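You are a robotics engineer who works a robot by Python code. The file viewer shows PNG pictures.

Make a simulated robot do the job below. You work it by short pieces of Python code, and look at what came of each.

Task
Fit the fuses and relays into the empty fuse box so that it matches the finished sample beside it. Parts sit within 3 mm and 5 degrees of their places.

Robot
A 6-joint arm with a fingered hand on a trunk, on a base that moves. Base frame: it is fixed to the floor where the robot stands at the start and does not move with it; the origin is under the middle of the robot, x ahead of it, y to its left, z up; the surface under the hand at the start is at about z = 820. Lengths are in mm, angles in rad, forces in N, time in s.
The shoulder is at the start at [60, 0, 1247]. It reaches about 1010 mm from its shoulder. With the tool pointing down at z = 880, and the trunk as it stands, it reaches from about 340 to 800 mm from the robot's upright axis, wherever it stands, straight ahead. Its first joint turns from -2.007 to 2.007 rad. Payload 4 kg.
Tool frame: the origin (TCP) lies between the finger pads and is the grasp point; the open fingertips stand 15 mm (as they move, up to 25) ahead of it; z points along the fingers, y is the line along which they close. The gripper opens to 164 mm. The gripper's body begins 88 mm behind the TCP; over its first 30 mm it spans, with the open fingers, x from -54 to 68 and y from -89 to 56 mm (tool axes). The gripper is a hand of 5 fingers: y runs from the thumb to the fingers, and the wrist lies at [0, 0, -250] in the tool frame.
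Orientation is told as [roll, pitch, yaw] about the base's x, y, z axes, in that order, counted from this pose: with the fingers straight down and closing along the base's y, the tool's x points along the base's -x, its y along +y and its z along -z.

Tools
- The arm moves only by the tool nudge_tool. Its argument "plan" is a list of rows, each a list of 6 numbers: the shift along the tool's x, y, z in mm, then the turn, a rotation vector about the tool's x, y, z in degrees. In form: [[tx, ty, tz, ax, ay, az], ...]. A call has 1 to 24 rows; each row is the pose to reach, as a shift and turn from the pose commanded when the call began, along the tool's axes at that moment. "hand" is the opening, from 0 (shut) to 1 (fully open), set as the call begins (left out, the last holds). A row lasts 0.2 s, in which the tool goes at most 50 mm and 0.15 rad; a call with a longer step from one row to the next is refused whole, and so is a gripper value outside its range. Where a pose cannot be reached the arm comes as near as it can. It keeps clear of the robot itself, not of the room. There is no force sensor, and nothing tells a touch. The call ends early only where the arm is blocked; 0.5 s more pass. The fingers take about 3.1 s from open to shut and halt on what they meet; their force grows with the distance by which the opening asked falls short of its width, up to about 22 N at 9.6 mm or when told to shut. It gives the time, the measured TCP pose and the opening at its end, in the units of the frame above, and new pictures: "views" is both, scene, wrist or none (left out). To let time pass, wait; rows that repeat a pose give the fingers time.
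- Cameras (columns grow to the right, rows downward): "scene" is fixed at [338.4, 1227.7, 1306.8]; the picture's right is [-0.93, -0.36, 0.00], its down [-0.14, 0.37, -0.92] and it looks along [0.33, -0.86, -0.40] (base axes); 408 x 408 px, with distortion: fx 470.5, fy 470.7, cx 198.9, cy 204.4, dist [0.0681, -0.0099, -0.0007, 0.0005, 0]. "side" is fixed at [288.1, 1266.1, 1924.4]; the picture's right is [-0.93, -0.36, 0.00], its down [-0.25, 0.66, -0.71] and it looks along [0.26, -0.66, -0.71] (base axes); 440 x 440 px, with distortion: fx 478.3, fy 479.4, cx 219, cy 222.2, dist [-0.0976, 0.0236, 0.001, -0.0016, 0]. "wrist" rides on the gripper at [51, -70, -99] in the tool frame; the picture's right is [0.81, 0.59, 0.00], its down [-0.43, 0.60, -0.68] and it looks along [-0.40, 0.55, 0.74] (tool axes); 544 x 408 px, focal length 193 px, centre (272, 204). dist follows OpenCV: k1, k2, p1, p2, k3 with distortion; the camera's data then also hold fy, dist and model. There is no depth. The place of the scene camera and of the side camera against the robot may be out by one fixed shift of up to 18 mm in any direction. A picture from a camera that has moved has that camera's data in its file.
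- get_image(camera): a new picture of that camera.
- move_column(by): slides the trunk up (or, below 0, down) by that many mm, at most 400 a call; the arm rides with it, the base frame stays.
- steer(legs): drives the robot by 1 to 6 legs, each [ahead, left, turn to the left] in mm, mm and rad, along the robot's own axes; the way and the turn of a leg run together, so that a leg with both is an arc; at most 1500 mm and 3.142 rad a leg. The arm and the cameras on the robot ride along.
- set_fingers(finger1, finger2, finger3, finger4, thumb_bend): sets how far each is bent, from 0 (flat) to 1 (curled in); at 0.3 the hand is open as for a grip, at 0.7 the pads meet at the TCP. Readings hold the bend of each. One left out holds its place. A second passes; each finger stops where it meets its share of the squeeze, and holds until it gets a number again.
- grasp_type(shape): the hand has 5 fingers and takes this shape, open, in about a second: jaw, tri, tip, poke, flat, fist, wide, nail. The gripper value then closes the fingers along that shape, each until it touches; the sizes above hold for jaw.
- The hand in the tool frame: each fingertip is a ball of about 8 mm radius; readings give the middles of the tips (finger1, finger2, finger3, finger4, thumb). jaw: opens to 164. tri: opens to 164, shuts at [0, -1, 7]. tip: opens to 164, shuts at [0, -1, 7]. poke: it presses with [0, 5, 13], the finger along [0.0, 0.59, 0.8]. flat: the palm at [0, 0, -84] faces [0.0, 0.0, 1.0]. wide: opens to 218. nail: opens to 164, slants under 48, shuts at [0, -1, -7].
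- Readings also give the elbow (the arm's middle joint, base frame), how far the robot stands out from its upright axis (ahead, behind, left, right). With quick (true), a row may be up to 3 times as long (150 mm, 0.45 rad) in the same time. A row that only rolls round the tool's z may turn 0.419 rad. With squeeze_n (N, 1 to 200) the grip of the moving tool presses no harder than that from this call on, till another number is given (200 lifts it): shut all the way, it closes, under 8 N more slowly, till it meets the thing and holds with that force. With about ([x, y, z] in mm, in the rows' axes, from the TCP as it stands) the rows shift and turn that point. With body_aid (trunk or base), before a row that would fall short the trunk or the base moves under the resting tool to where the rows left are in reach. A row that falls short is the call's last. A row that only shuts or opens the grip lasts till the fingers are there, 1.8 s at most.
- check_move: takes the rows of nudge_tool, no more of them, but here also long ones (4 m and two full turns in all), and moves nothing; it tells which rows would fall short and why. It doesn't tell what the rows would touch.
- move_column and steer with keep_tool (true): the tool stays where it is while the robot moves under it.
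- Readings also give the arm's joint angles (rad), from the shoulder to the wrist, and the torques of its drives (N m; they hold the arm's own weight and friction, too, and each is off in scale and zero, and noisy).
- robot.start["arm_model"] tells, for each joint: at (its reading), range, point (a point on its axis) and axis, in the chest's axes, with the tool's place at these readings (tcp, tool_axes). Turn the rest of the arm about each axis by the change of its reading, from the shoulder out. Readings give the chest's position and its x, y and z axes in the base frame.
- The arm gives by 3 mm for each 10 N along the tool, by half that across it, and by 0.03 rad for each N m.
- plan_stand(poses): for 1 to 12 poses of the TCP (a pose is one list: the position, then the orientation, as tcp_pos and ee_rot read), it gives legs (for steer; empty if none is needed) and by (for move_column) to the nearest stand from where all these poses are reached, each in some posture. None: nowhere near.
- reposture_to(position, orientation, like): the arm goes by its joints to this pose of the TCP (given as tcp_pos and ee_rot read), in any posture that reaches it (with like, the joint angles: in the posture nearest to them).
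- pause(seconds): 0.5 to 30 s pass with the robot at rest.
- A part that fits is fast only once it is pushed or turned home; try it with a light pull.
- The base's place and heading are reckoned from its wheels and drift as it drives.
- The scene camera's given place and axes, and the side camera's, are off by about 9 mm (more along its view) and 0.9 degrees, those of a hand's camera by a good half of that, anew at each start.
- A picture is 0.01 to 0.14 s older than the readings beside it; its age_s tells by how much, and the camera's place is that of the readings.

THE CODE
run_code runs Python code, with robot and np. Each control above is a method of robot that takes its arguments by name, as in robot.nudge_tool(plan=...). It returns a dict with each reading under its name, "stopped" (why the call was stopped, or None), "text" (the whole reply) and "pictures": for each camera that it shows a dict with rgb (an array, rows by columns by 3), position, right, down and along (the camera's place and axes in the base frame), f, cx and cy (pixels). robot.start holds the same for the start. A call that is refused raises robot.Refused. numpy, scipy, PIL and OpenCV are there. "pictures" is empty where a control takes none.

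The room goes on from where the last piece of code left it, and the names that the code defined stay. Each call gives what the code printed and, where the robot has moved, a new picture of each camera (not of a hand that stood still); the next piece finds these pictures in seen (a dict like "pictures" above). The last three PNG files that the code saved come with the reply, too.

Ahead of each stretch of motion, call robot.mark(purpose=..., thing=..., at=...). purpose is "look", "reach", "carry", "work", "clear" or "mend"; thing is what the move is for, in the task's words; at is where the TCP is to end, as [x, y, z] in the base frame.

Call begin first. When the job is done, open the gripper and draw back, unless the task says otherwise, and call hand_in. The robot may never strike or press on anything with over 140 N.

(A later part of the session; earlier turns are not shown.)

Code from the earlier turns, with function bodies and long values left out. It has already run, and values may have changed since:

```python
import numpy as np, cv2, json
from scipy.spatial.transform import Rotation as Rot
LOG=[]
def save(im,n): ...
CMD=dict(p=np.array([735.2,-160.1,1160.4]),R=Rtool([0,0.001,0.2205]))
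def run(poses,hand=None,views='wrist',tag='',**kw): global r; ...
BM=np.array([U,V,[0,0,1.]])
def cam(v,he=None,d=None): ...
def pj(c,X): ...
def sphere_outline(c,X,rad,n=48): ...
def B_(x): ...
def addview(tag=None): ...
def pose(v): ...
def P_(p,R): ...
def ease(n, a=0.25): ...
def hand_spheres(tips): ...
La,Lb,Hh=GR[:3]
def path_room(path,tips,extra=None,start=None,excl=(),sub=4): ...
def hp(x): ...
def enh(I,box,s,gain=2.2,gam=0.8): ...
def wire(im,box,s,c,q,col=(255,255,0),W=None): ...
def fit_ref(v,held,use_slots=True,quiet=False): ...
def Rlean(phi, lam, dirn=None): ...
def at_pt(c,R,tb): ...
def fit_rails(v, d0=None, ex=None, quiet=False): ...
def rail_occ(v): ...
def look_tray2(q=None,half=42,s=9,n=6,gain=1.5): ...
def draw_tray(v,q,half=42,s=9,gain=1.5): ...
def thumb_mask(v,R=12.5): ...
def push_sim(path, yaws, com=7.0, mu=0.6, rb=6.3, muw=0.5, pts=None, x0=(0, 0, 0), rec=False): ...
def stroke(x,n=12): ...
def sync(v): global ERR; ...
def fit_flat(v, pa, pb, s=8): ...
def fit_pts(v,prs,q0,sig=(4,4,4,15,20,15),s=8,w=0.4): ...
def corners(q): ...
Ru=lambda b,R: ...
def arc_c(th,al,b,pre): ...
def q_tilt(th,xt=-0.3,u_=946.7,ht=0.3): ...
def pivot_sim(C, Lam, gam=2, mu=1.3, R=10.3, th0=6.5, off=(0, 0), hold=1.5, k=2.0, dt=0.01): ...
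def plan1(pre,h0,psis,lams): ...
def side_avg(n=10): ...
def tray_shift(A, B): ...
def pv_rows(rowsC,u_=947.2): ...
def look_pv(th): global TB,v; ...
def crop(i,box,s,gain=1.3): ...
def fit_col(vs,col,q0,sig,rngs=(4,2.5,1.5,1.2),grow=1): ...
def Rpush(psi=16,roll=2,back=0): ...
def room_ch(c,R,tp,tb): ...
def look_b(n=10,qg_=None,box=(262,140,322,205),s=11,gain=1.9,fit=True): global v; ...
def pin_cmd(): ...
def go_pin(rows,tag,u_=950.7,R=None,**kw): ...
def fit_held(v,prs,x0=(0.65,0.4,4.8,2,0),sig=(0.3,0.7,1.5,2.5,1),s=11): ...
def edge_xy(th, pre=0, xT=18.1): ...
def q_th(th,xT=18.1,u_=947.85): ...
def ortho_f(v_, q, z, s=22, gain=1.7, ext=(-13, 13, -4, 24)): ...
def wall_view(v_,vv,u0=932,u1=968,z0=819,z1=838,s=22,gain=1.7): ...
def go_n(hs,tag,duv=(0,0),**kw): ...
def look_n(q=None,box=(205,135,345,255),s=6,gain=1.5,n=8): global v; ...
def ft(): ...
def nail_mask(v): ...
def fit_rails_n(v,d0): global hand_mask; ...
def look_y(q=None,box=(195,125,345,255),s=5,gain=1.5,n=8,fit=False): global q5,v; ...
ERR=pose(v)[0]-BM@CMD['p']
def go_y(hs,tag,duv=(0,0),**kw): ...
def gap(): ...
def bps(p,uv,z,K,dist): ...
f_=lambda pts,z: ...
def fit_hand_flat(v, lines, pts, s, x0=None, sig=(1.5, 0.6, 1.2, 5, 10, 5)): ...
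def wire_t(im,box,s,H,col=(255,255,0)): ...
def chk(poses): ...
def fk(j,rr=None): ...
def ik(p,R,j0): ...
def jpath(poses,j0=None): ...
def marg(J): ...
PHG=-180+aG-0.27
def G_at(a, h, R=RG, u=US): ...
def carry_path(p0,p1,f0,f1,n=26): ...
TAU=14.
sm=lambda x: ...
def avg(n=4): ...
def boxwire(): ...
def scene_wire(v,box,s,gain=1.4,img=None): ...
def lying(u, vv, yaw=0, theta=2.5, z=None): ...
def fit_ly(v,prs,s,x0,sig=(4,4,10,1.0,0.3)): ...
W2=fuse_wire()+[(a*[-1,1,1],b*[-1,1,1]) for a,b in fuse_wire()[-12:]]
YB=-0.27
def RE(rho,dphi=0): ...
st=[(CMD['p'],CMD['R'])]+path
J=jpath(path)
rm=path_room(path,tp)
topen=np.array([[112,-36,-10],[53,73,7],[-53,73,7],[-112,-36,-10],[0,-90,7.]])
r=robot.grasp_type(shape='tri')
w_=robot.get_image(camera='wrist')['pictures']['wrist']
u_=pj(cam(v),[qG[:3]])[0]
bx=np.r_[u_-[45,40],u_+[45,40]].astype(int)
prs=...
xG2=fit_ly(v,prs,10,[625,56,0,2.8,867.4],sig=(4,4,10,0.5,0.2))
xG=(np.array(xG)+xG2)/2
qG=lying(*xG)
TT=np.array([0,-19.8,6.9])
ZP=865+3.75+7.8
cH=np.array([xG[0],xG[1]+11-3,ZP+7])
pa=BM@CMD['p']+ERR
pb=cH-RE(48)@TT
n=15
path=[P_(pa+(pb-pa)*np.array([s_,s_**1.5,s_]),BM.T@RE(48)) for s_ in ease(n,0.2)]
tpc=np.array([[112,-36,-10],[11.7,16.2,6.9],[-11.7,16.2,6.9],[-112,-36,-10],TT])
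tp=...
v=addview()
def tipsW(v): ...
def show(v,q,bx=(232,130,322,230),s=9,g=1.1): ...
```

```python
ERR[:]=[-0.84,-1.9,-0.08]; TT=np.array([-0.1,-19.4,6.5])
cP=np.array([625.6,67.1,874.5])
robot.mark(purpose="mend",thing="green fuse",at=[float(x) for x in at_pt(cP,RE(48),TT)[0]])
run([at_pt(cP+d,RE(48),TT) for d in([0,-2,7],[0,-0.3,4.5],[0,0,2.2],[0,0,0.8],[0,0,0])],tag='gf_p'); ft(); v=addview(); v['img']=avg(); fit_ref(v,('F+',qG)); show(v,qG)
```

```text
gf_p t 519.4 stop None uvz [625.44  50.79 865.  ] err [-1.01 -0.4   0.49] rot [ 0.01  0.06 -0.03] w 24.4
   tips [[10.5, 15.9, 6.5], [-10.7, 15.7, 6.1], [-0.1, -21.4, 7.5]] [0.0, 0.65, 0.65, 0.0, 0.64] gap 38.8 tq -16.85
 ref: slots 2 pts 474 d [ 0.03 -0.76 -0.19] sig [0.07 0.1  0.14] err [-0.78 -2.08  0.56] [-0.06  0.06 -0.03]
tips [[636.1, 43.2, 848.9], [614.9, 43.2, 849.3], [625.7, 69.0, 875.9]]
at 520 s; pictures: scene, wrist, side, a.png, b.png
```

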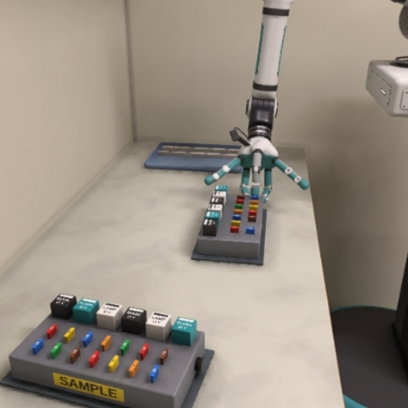

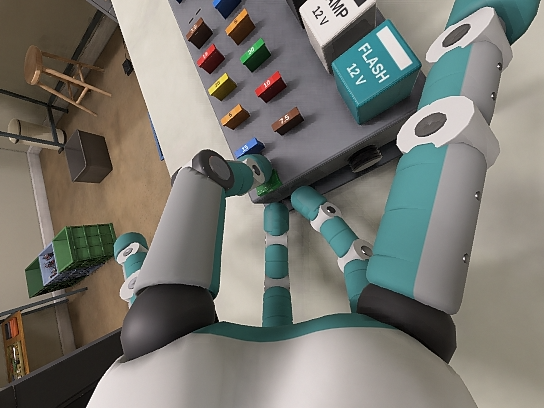

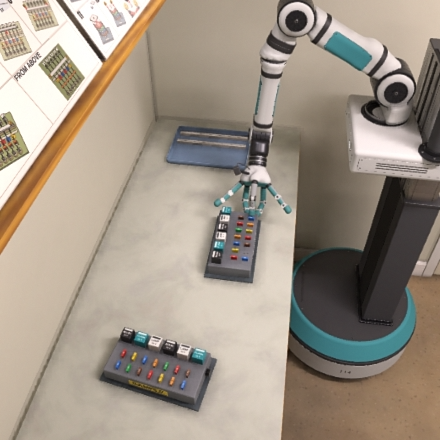

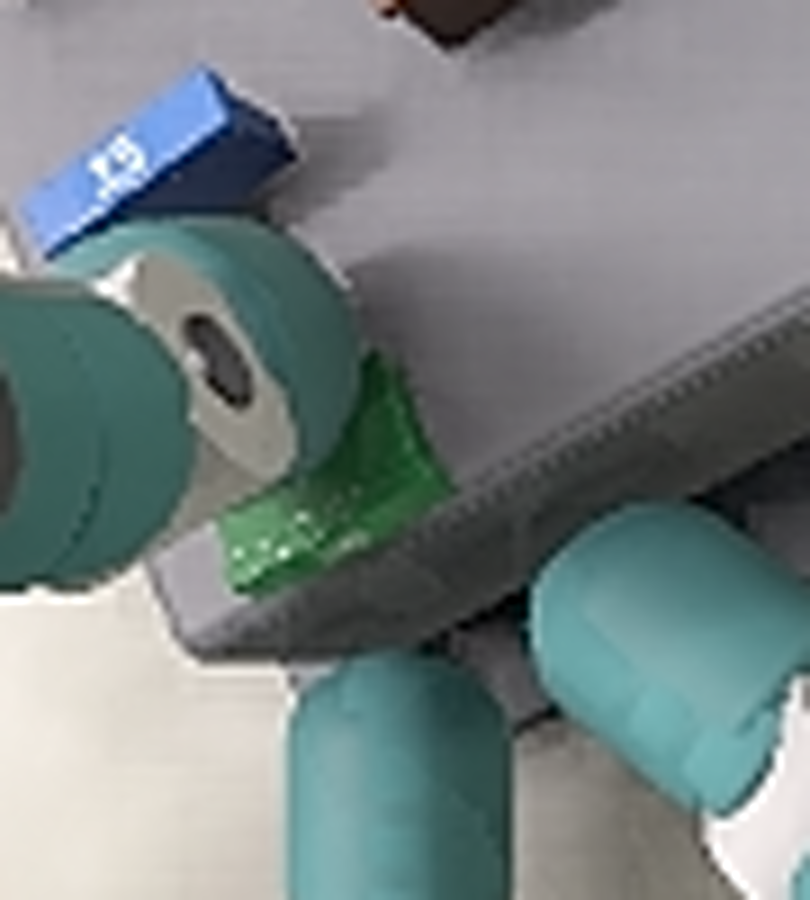

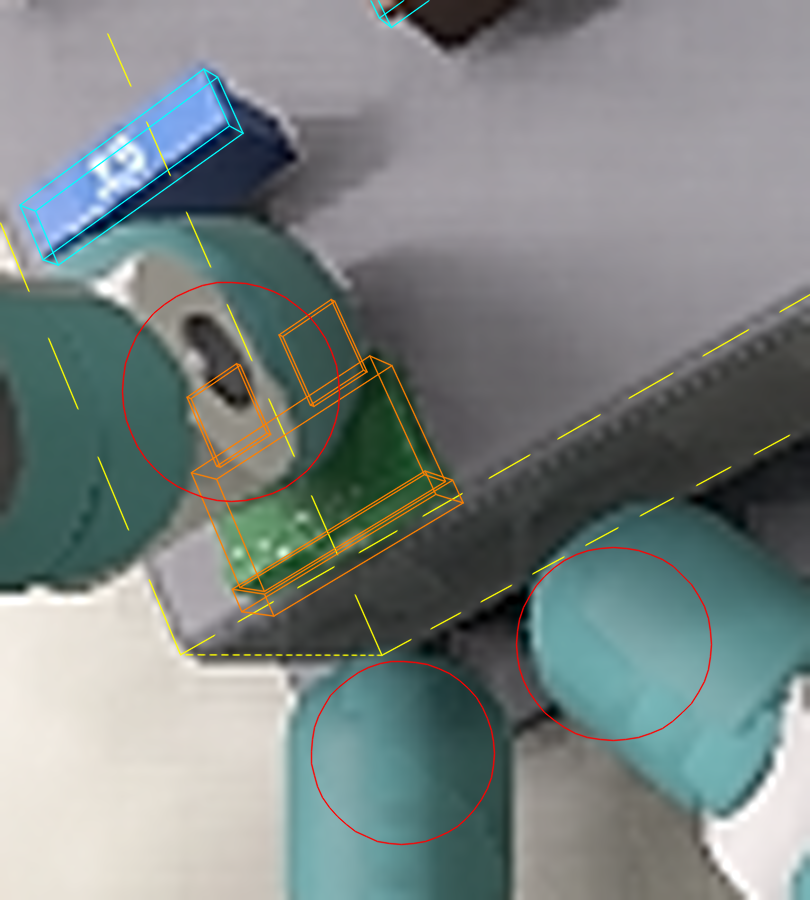

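```python
cD=np.array([625.6,55.8,873.9])
robot.mark(purpose="mend",thing="green fuse",at=[float(x) for x in at_pt(cD,RE(60),TT)[0]])
path=[]
for s_ in ease(9,0.2):
    c=cP+(cD-cP)*np.array([s_,s_,min(1,3*s_)]); path.append(at_pt(c,RE(48+12*s_),TT))
tp=np.array(r['fingertips']); print(marg(jpath(path)),path_room(path,tp))
Sx=hand_spheres(tp); X=np.array([s_[0] for s_ in Sx])@RE(60).T+cD-RE(60)@TT; print('lowest',(X[:,2]-[s_[1] for s_ in Sx]).min())
run(path,tag='gf_d'); ft(); v=addview(); v['img']=avg(); qG=lying(625.8,47.2,0.9,0,866.9); fit_ref(v,('F+',qG)); show(v,qG)
```

```text
[109.  71.  25.  75.  21. 165.] {'R6': (6.7, 'row', 0.5, 'finger', 1), 'F17': (6.4, 'row', 0.2, 'finger', 5), 'box': (1.3, 'row', 3.0, 'finger', 5)}
lowest 827.9909792869927
gf_d t 521.8 stop None uvz [624.89  40.97 862.7 ] err [-1.58 -1.4   2.27] rot [-0.07  0.17  0.02] w 24.5
   tips [[10.5, 15.9, 6.5], [-10.7, 15.7, 6.1], [0.9, -19.4, 6.6]] [0.0, 0.65, 0.65, 0.0, 0.64] gap 36.6 tq -17.43
 ref: slots 0 pts 423 d [-0.07 -1.26 -0.59] sig [0.09 0.15 0.17] err [-1.51 -1.94  1.55] [-0.04  0.19  0.09]
tips [[635.4, 38.1, 844.9], [614.2, 37.9, 845.4], [625.9, 55.9, 875.5]]
at 522 s; pictures: scene, wrist, side, a.png, b.png
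```

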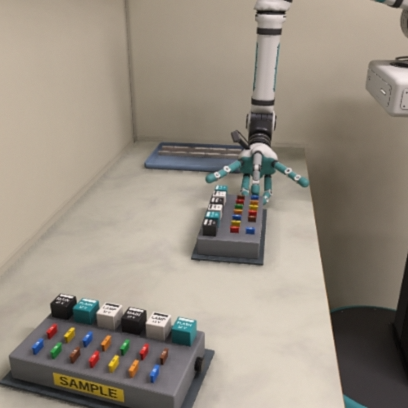

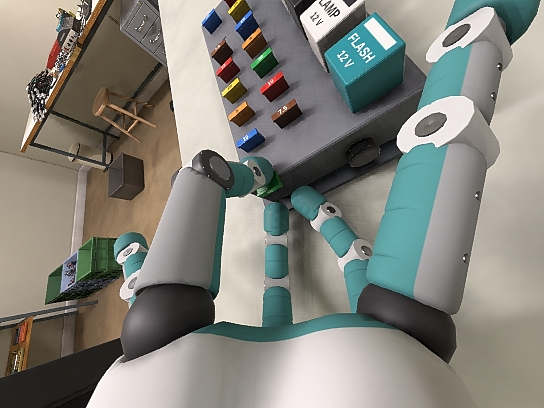

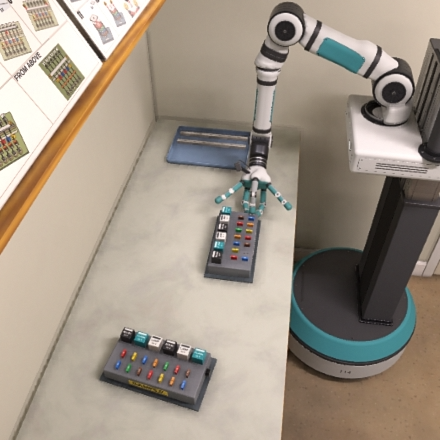

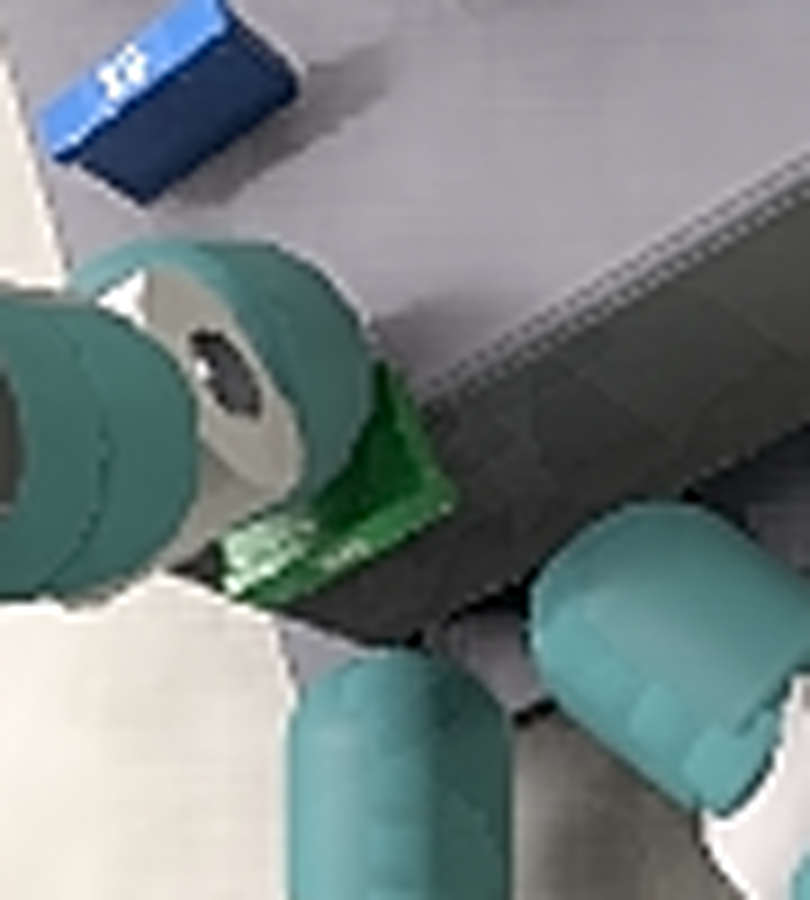

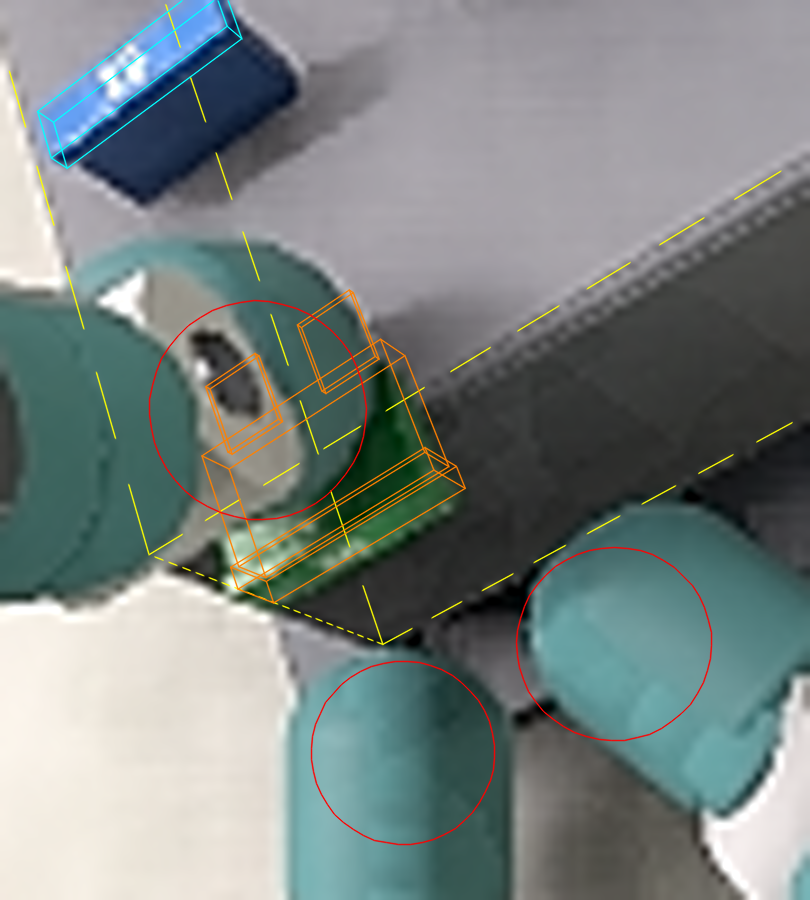

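```python
v['img']=avg(8); v['box']=np.array([250,160,295,205]); im=enh(v['img'],v['box'],20,1.8); save(im,'a.png')
k0=np.array([232,130])+np.array([[443,478],[228,590],[458,497],[378,365],[252,604]])/9; pts_=(k0-v['box'][:2])*20; print(pts_)
prs=list(zip([[9.3,2.45,0],[-9.3,2.45,0],[9.3,-2.45,0],[8.9,1.85,-12.44],[-9.3,-2.45,0]],pts_))
x=fit_ly(v,prs,20,[625.5,46,0.9,0,866.9],sig=(3,3,5,1.5,0.3)); qG=lying(*x)
save(wire(im,v['box'],20,cam(v),qG,(255,128,0),W=W2),'b.png')
```

```text
[[624.44 462.22]
 [146.67 711.11]
 [657.78 504.44]
 [480.   211.11]
 [200.   742.22]]
u,v,yaw,theta,z [624.92  46.93  -1.81  -0.   866.87] [-1.7  0.7  0.1  0.3  0.1  0.5  0.3 -1.8  1.3  0.3] [0.2  0.23 0.07 1.5  0.29]
at 522 s; pictures: a.png, b.png
```

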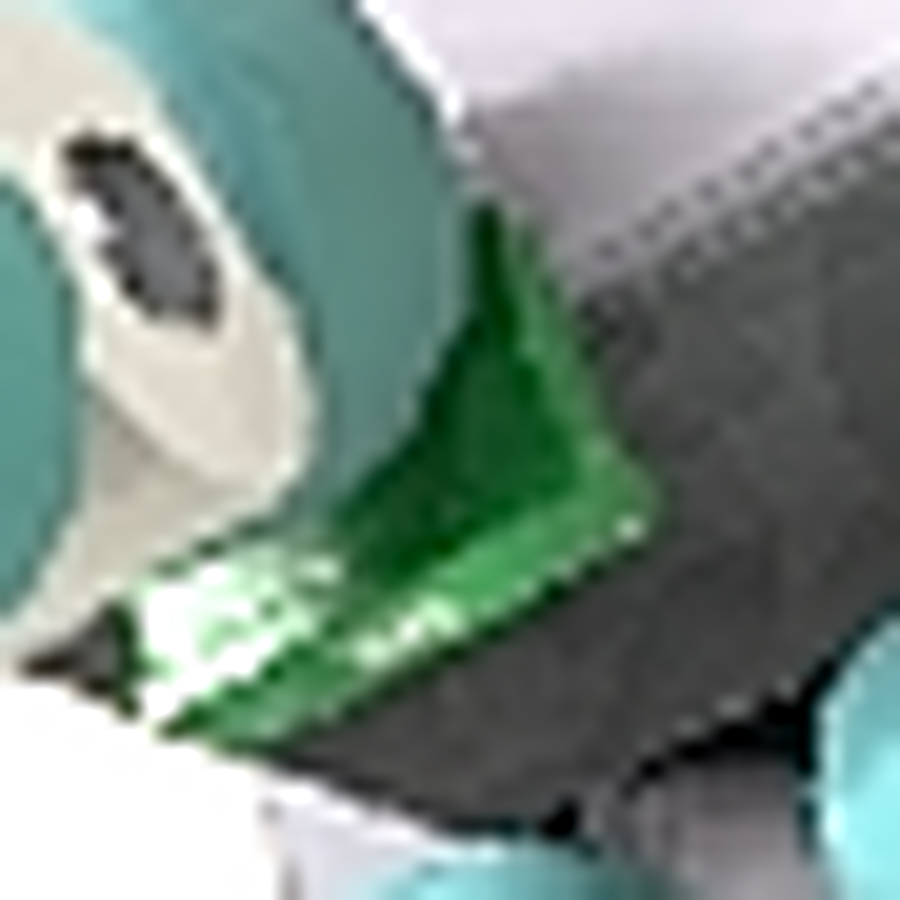

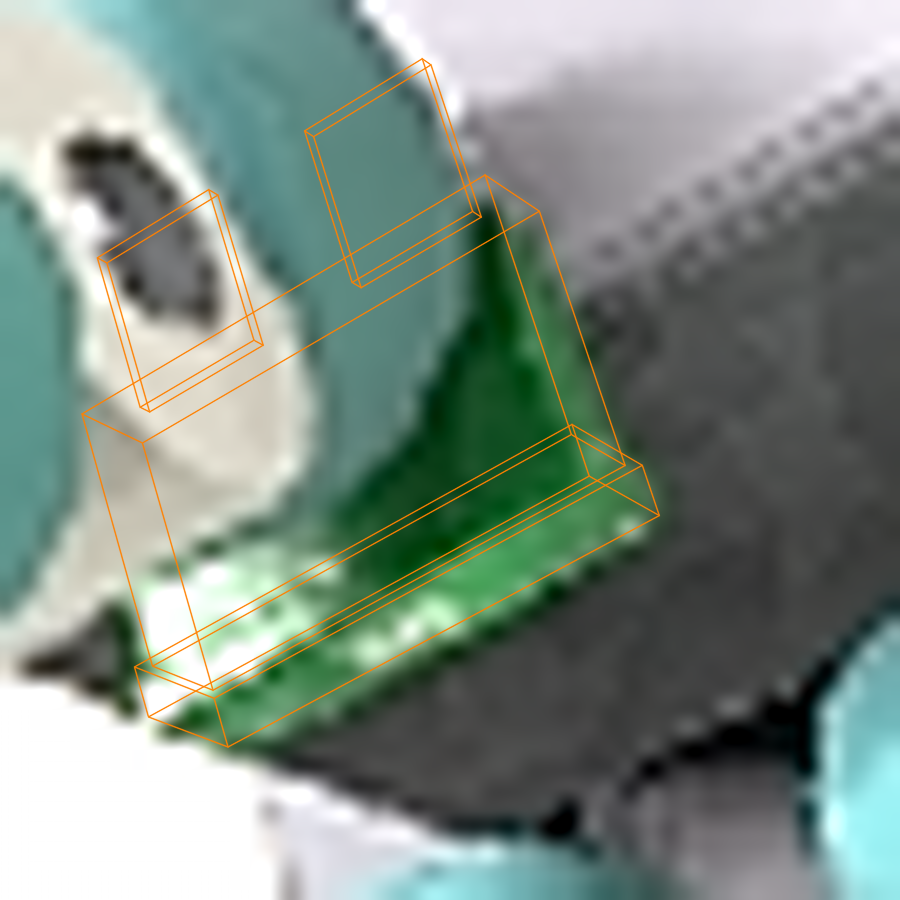

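```python
TT1=np.array([0,-15.5,6.0]); c1=np.array([625.6,55.6,873.9])
robot.mark(purpose="mend",thing="green fuse",at=[float(x) for x in at_pt(c1,RE(60),TT1)[0]])
run([at_pt(c1+d,RE(60),TT1) for d in([0,0,-2.3],[0,0,-0.9],[0,0,0])],hand=0.095,tag='gf_c1'); ft(); v=addview(); v['img']=avg(); fit_ref(v,('F+',qG)); show(v,qG,(240,150,310,225),12,1.4)
```

```text
gf_c1 t 522.9 stop None uvz [625.88  43.11 864.1 ] err [-0.5  -1.45  0.54] rot [-0.07  0.17  0.02] w 23.6
   tips [[9.0, 11.8, 3.4], [-10.1, 12.8, 4.2], [0.0, -15.9, 4.0]] [0.11, 0.68, 0.67, 0.11, 0.65] gap 29.1 tq -17.84
 ref: slots 0 pts 407 d [-1.19 -1.19  0.19] sig [0.1  0.15 0.18] err [-1.58 -2.57  0.65] [-0.13  0.18  0.1 ]
tips [[633.8, 39.0, 852.3], [614.6, 39.2, 851.1], [624.9, 53.4, 876.0]]
at 524 s; pictures: scene, wrist, side, a.png, b.png
```

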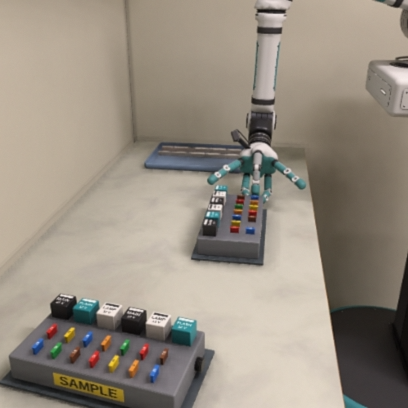

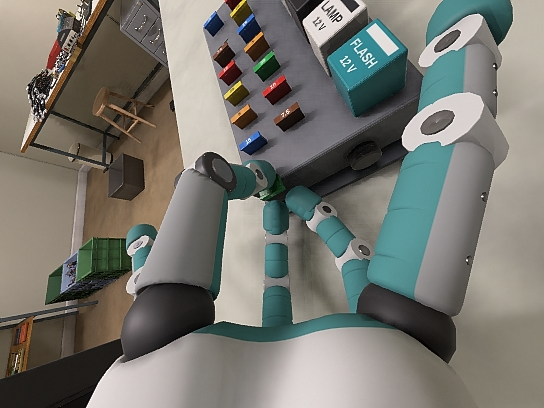

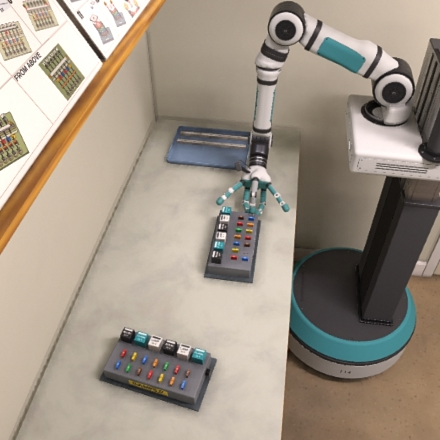

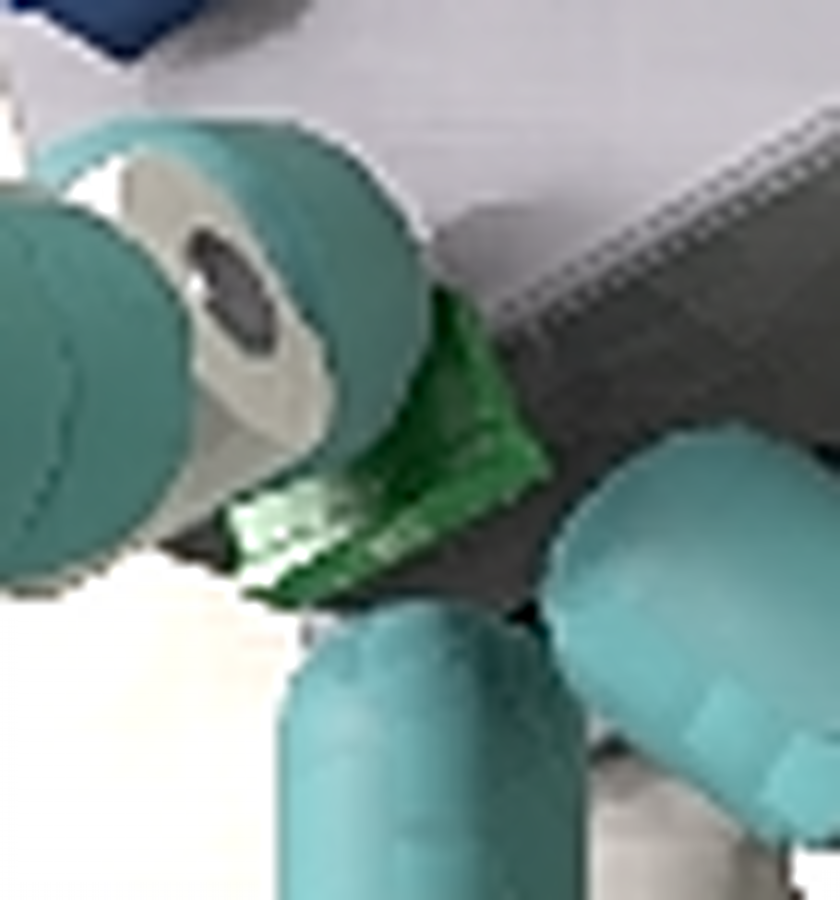

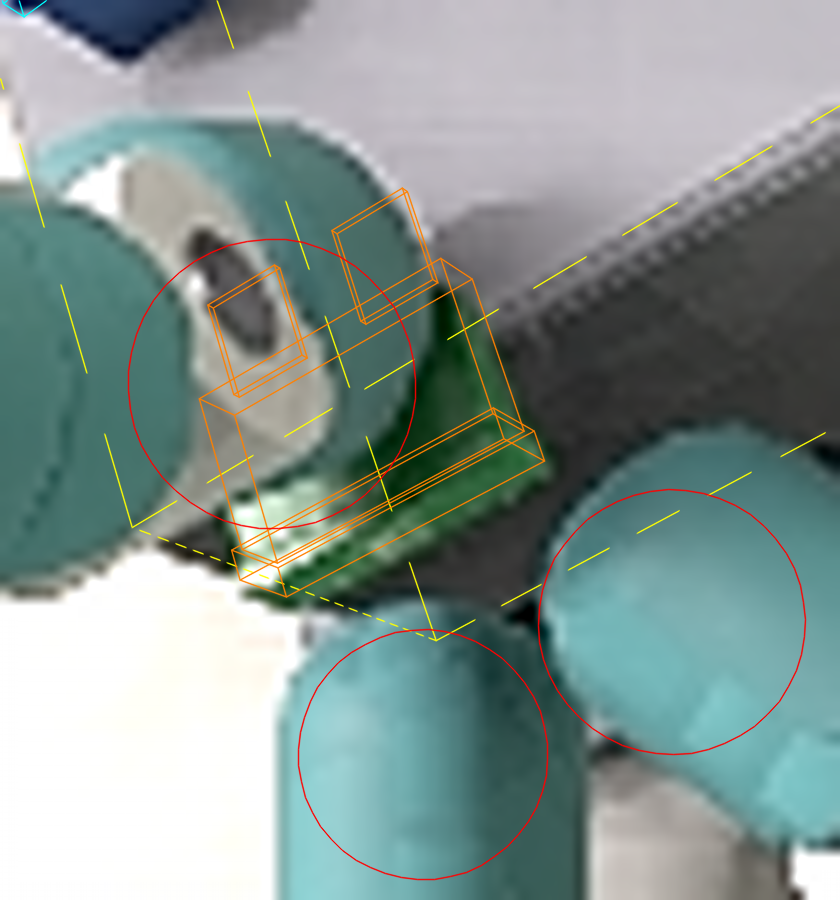

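```python
print(La,Lb)
run([(CMD['p']+B_([0.4,2.6,0]),CMD['R']),(CMD['p']+B_([0.4,2.8,0.2]),CMD['R'])],hand=0.066,tag='gf_c2'); ft(); v=addview(); v['img']=avg(); fit_ref(v,('F+',qG)); show(v,qG,(240,150,310,225),12,1.4)
```

```text
13.712490122051053 13.754990014817212
gf_c2 t 526.9 stop None uvz [625.39  45.98 864.4 ] err [-1.39 -1.37  0.64] rot [-0.07  0.23  0.25] w 23.4
   tips [[9.0, 11.8, 3.4], [-10.1, 12.8, 4.2], [-0.9, -15.2, 4.5]] [0.13, 0.68, 0.67, 0.13, 0.65] gap 28.8 tq -18.15
 ref: slots 0 pts 439 d [-0.13 -1.17  0.52] sig [0.09 0.17 0.18] err [-1.33 -2.79  1.26] [-0.1   0.22  0.19]
tips [[634.4, 41.6, 853.1], [615.3, 41.8, 851.9], [624.6, 56.1, 875.9]]
at 528 s; pictures: scene, wrist, side, a.png, b.png
```

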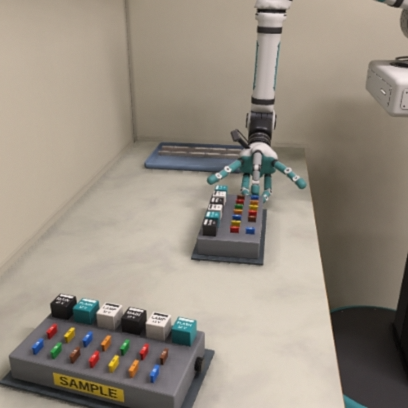

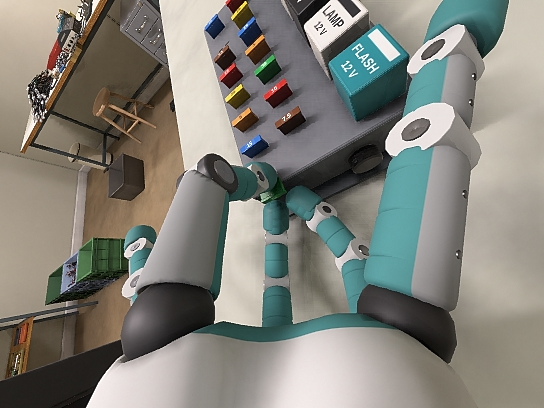

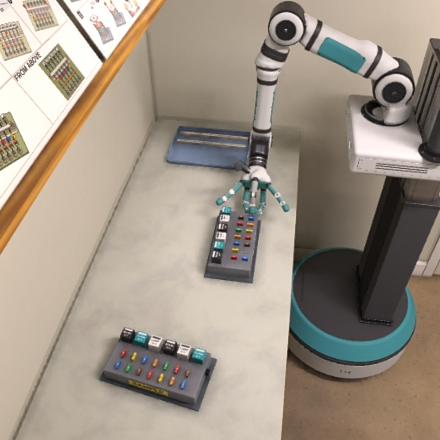

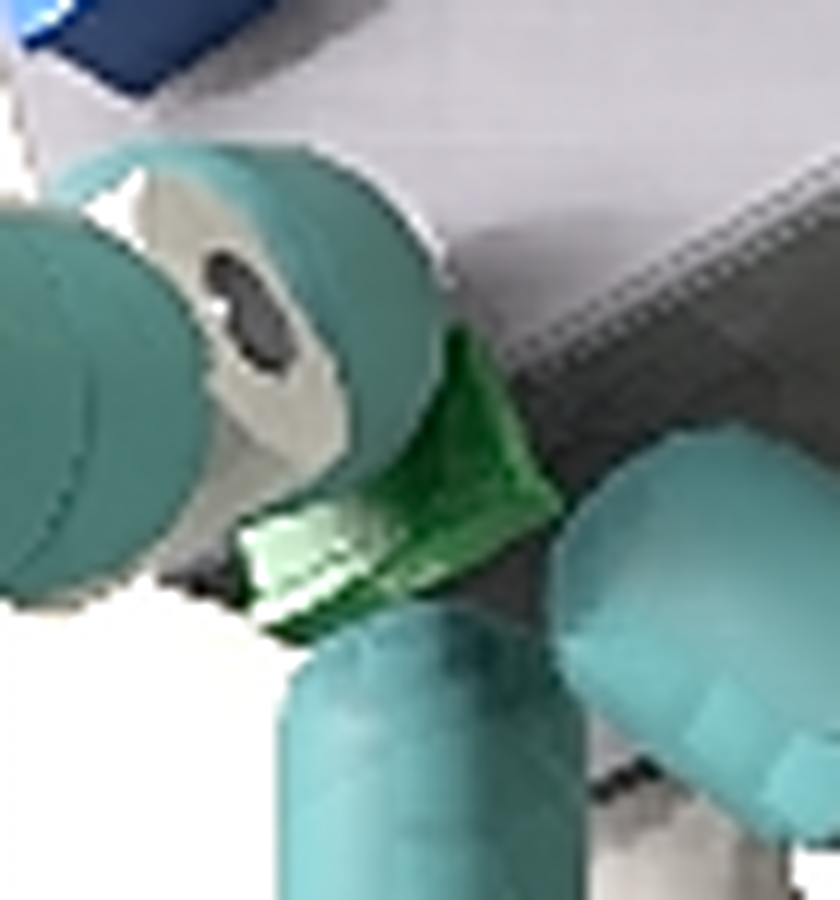

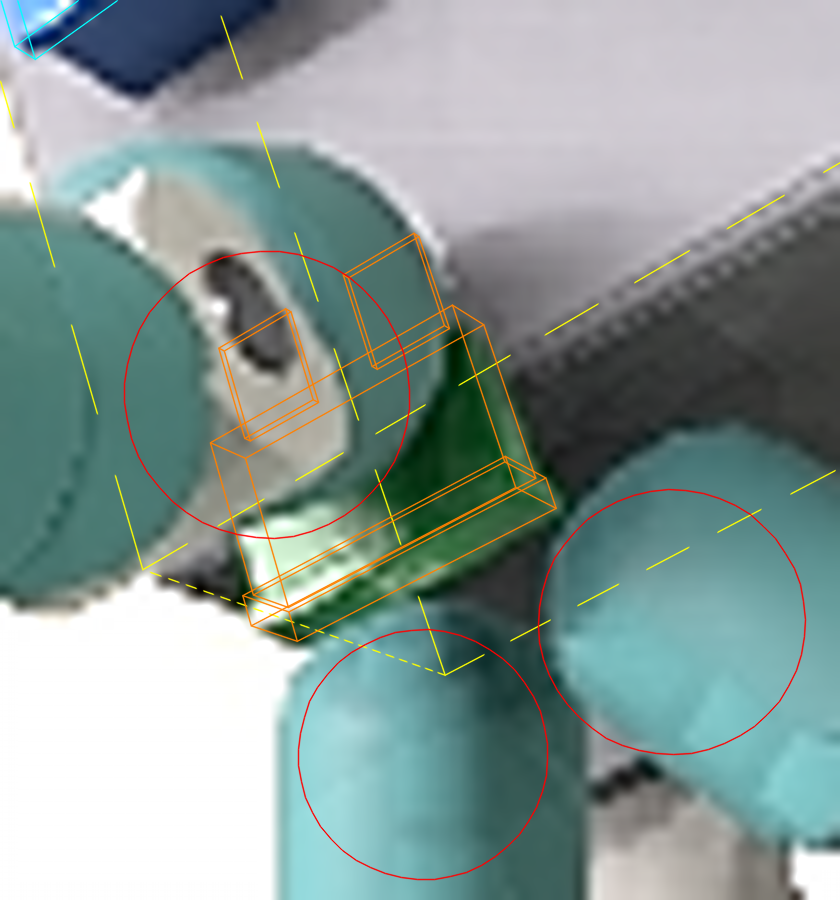

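```python
TS=np.array([-0.4,-15.3,4.3])
c0=BM@CMD['p']+ERR+RE(60)@TS; print('nominal thumb',c0)
c2=c0+[0.2,-2.9,-1.8]
robot.mark(purpose="mend",thing="green fuse",at=[float(x) for x in at_pt(c2,RE(56),TS)[0]])
run([at_pt(c0+[0,0,-1.6],RE(60),TS),at_pt(c0+[0.1,-1.2,-1.9],RE(58.5),TS),at_pt(c0+[0.2,-2.4,-1.8],RE(56.7),TS),at_pt(c2,RE(56),TS)],tag='gf_d2'); ft(); v=addview(); v['img']=avg(); qG=lying(625,44,-1,-3,866.4); fit_ref(v,('F+',qG)); show(v,qG,(240,150,310,225),12,1.4)
```

```text
nominal thumb [625.59  56.83 874.78]
gf_d2 t 530.2 stop None uvz [624.97  42.7  865.2 ] err [-2.01 -1.01  2.42] rot [ 0.04 -0.    0.02] w 22.9
   tips [[9.0, 11.8, 3.4], [-10.1, 12.8, 4.2], [0.1, -16.6, 6.2]] [0.11, 0.68, 0.67, 0.12, 0.65] gap 29.9 tq -16.43
 ref: slots 0 pts 449 d [ 0.89 -0.83 -0.45] sig [0.09 0.13 0.16] err [-0.9  -2.07  1.73] [-0.05  0.01 -0.05]
tips [[635.1, 37.8, 852.8], [616.0, 38.0, 851.6], [626.3, 56.1, 874.8]]
at 532 s; pictures: scene, wrist, side, a.png, b.png
```

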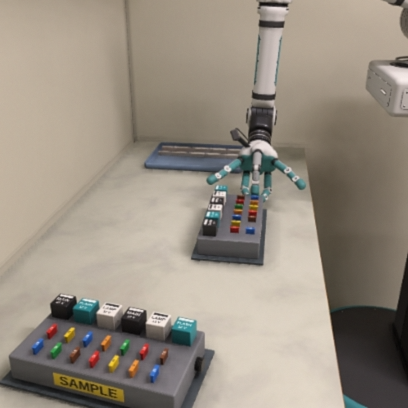

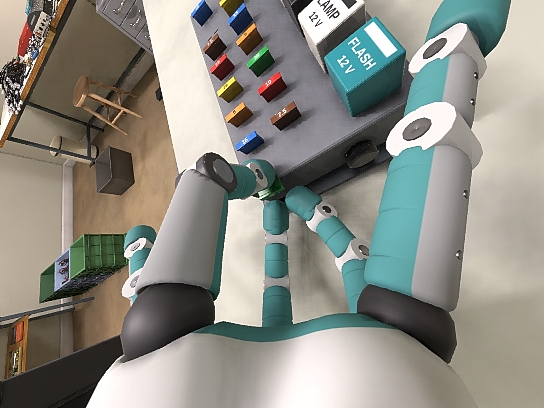

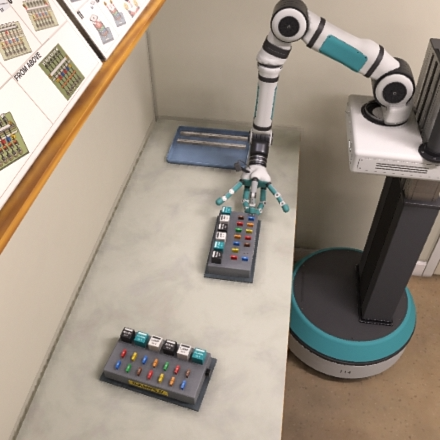

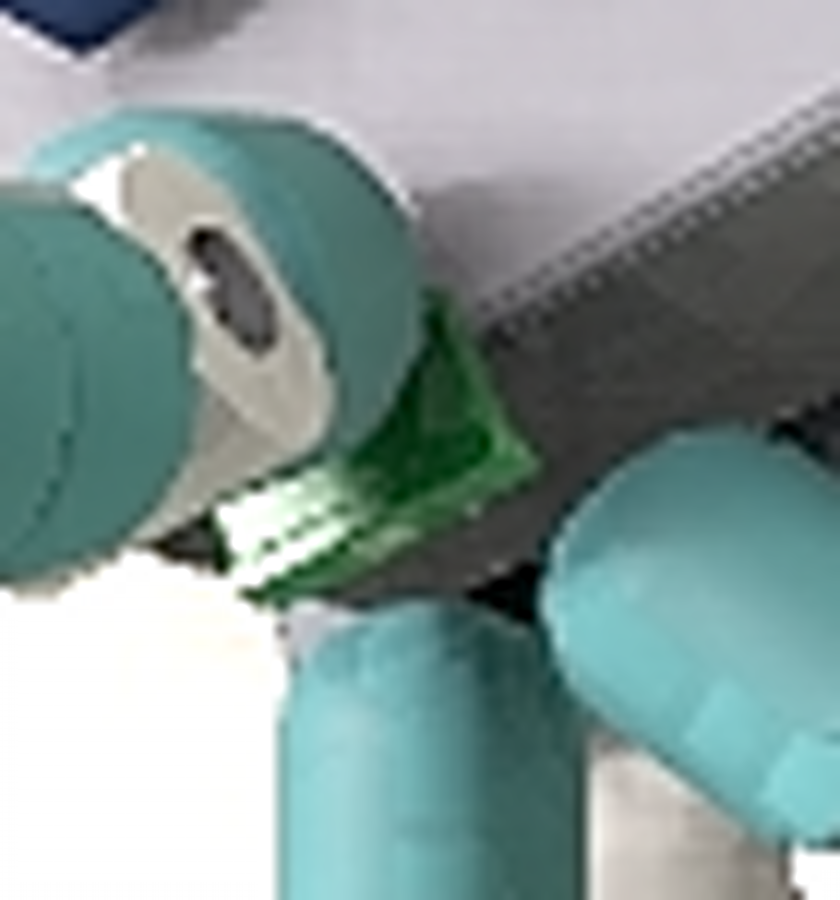

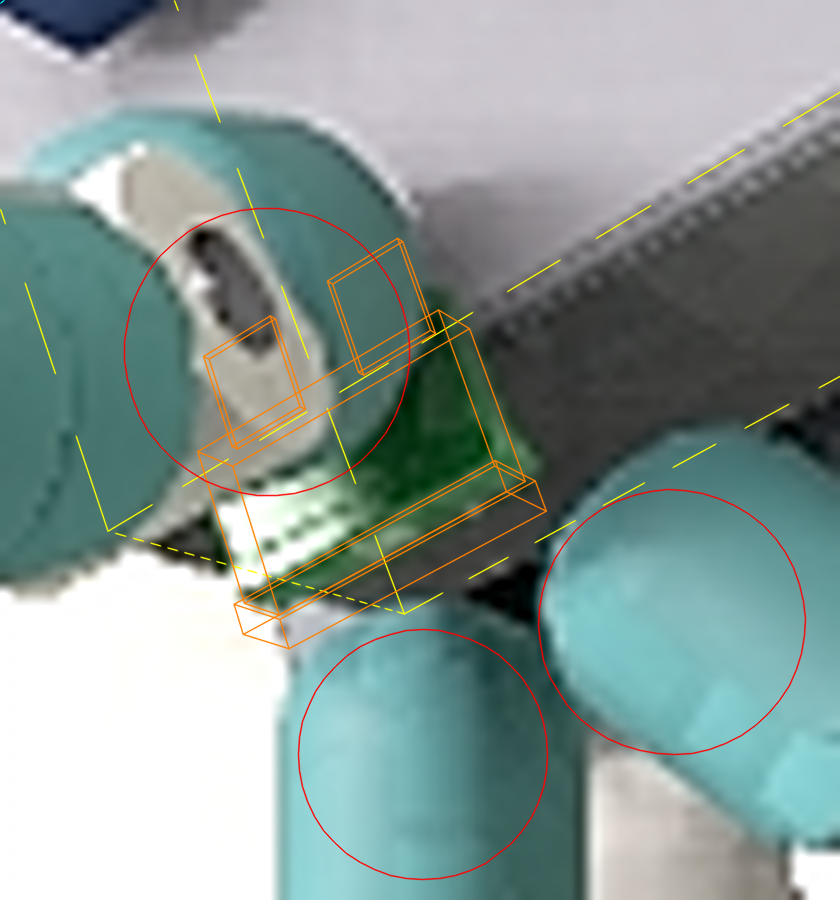

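```python
run([(CMD['p']+B_([0,-1.2,0.1]),CMD['R']),(CMD['p']+B_([0,-2.1,0.2]),CMD['R'])],tag='gf_d3'); ft(); v=addview(); v['img']=avg(); fit_ref(v,('F+',qG)); show(v,qG,(240,150,310,225),12,1.4)
```

```text
gf_d3 t 534.5 stop None uvz [626.51  40.92 865.5 ] err [-0.46 -0.69  2.52] rot [0.04 0.11 0.02] w 22.9
   tips [[9.0, 11.8, 3.4], [-10.1, 12.8, 4.2], [0.1, -16.6, 6.2]] [0.1, 0.68, 0.67, 0.12, 0.65] gap 29.9 tq -16.69
 ref: slots 0 pts 419 d [-0.42 -1.01 -0.7 ] sig [0.09 0.13 0.17] err [-0.79 -1.93  1.6 ] [-0.04  0.04 -0.07]
tips [[635.1, 35.8, 852.9], [616.0, 36.1, 851.6], [626.4, 54.1, 874.9]]
at 536 s; pictures: scene, wrist, side, a.png, b.png
```

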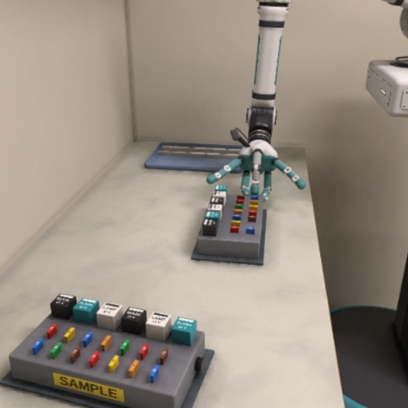

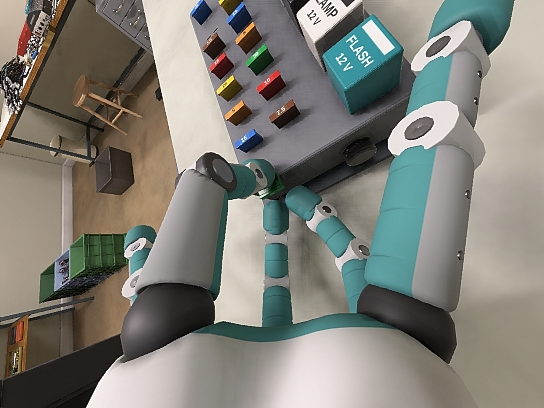

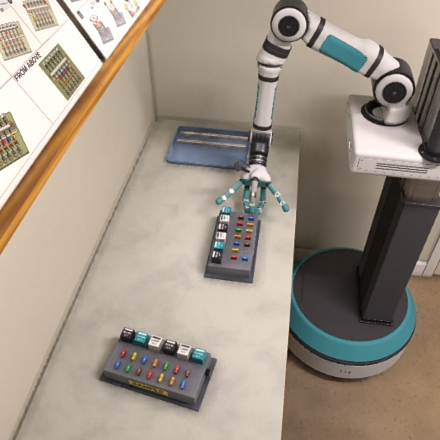

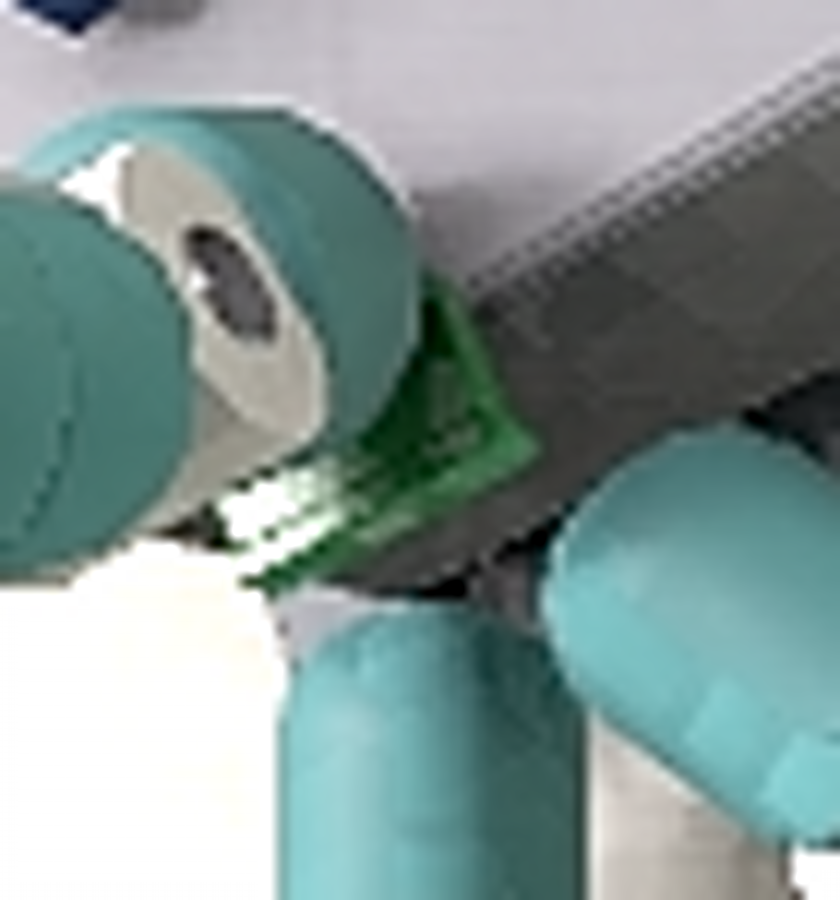

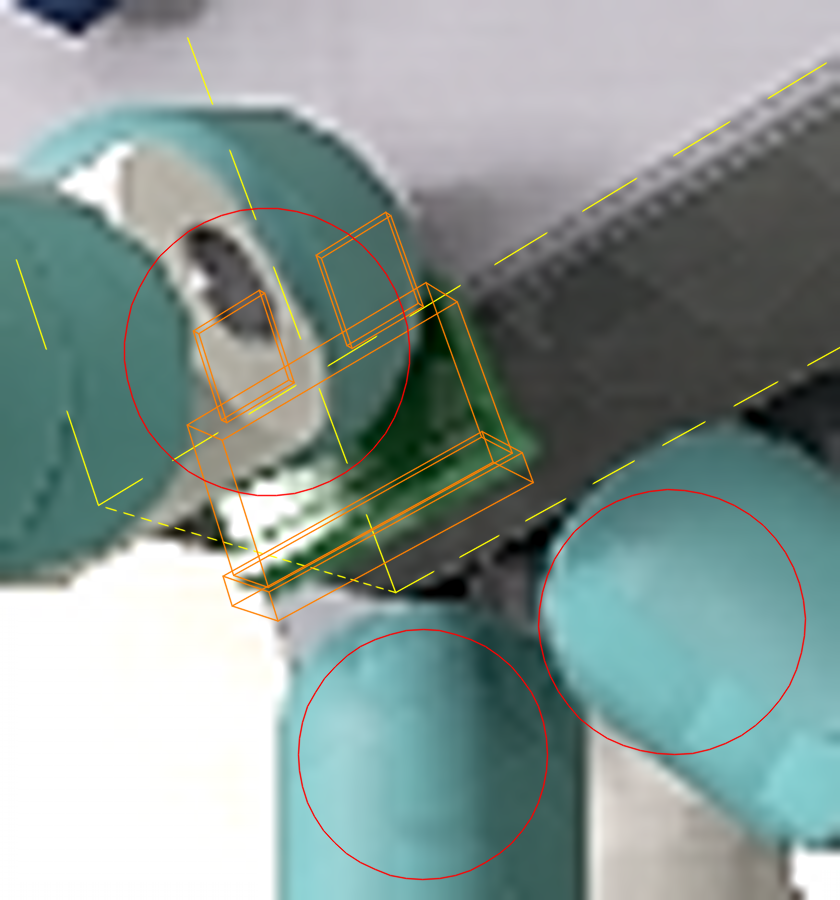

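```python
v['img']=avg(8); v['box']=np.array([250,160,295,205]); im=enh(v['img'],v['box'],20,1.3); save(im,'a.png')
k0=np.array([240,150])+np.array([[500,428],[238,578],[541,447],[428,272],[275,595]])/12; pts_=(k0-v['box'][:2])*20
prs=list(zip([[9.3,2.45,0],[-9.3,2.45,0],[9.3,-2.45,0],[8.9,1.85,-12.44],[-9.3,-2.45,0]],pts_))
x=fit_ly(v,prs,20,[625.5,45,0.9,0.01,866.9],sig=(3,3,5,1.5,0.3)); qG=lying(*x)
save(wire(im,v['box'],20,cam(v),qG,(255,128,0),W=W2),'b.png')
p_,R_=pose(v)
for y in(12,9,7,5,4,3,2): print(y,(p_+R_@[0,y,6.8]).round(1))
print([(t_,rr_['bend'],[rr_['fingertips'][i] for i in(1,2,4)]) for t_,rr_,_ in LOG if rr_.get('shape')!='nail' and 'bend' in rr_ and (max(rr_['bend'][1:3])>0.71 )][-14:])
```

```text
u,v,yaw,theta,z [626.04  45.13  -0.63   1.15 866.81] [-0.1  0.5 -0.1  0.4 -0.3  0.5 -0.1 -1.5  0.5  0.1] [0.2  0.2  0.86 1.33 0.29]
12 [626.2  38.6 850.8]
9 [626.2  40.3 853.3]
7 [626.2  41.4 855. ]
5 [626.2  42.5 856.6]
4 [626.2  43.1 857.5]
3 [626.2  43.6 858.3]
2 [626.2  44.2 859.1]
[('g2_a', [0.0, 0.7, 0.73, 0.0, 0.37], [[6.1, 6.9, 6.5], [-4.1, -0.8, 2.0], [-0.2, -82.8, 5.7]]), ('g2_tw', [0.0, 0.7, 0.73, 0.0, 0.42], [[6.1, 6.9, 6.5], [-4.1, -0.8, 2.0], [-0.3, -78.5, 7.8]]), ('g2_dr', [0.0, 0.7, 0.73, 0.0, 0.37], [[6.1, 6.9, 6.5], [-4.1, -0.8, 2.0], [-0.2, -83.1, 6.1]]), ('g2_dr2', [0.0, 0.7, 0.73, 0.0, 0.37], [[6.1, 6.9, 6.5], [-4.1, -0.8, 2.0], [-0.2, -83.1, 6.1]]), ('g2_pu1', [0.0, 0.7, 0.73, 0.0, 0.37], [[6.1, 6.9, 6.5], [-4.1, -0.8, 2.0], [-0.2, -83.1, 6.1]]), ('g2_pu2', [0.0, 0.7, 0.73, 0.0, 0.37], [[6.1, 6.9, 6.5], [-4.1, -0.8, 2.0], [-0.2, -83.1, 6.1]]), ('g2_pu3', [0.0, 0.7, 0.73, 0.0, 0.36], [[6.1, 6.9, 6.5], [-4.1, -0.8, 2.0], [-0.2, -83.1, 6.1]]), ('g2_pv1', [0.0, 0.7, 0.73, 0.0, 0.37], [[6.1, 6.9, 6.5], [-4.1, -0.8, 2.0], [-0.2, -83.1, 6.1]]),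 ('g2_pv2', [0.0, 0.7, 0.73, 0.0, 0.37], [[6.1, 6.9, 6.5], [-4.1, -0.8, 2.0], [-0.2, -83.1, 6.1]]), ('g2_pv3', [0.0, 0.7, 0.73, 0.0, 0.35], [[6.1, 6.9, 6.5], [-4.1, -0.8, 2.0], [-0.8, -86.1, 6.3]]), ('g2_pv4', [0.0, 0.7, 0.73, 0.0, 0.37], [[6.1, 6.9, 6.5], [-4.1, -0.8, 2.0], [0.4, -82.9, 6.1]]), ('g2_pv5', [0.0, 0.7, 0.73, 0.0, 0.37], [[6.1, 6.9, 6.5], [-4.1, -0.8, 2.0], [-0.3, -83.5, 4.8]]), ('g2_pv6', [0.0, 0.7, 0.73, 0.0, 0.36], [[6.1, 6.9, 6.5], [-4.1, -0.8, 2.0], [0.2, -82.2, 5.0]]), ('b1_up', [0.0, 0.7, 0.73, 0.0, 0.36], [[6.1, 6.9, 6.5], [-4.1, -0.8, 2.0], [0.2, -82.2, 5.0]])]
at 540 s; pictures: a.png, b.png
```

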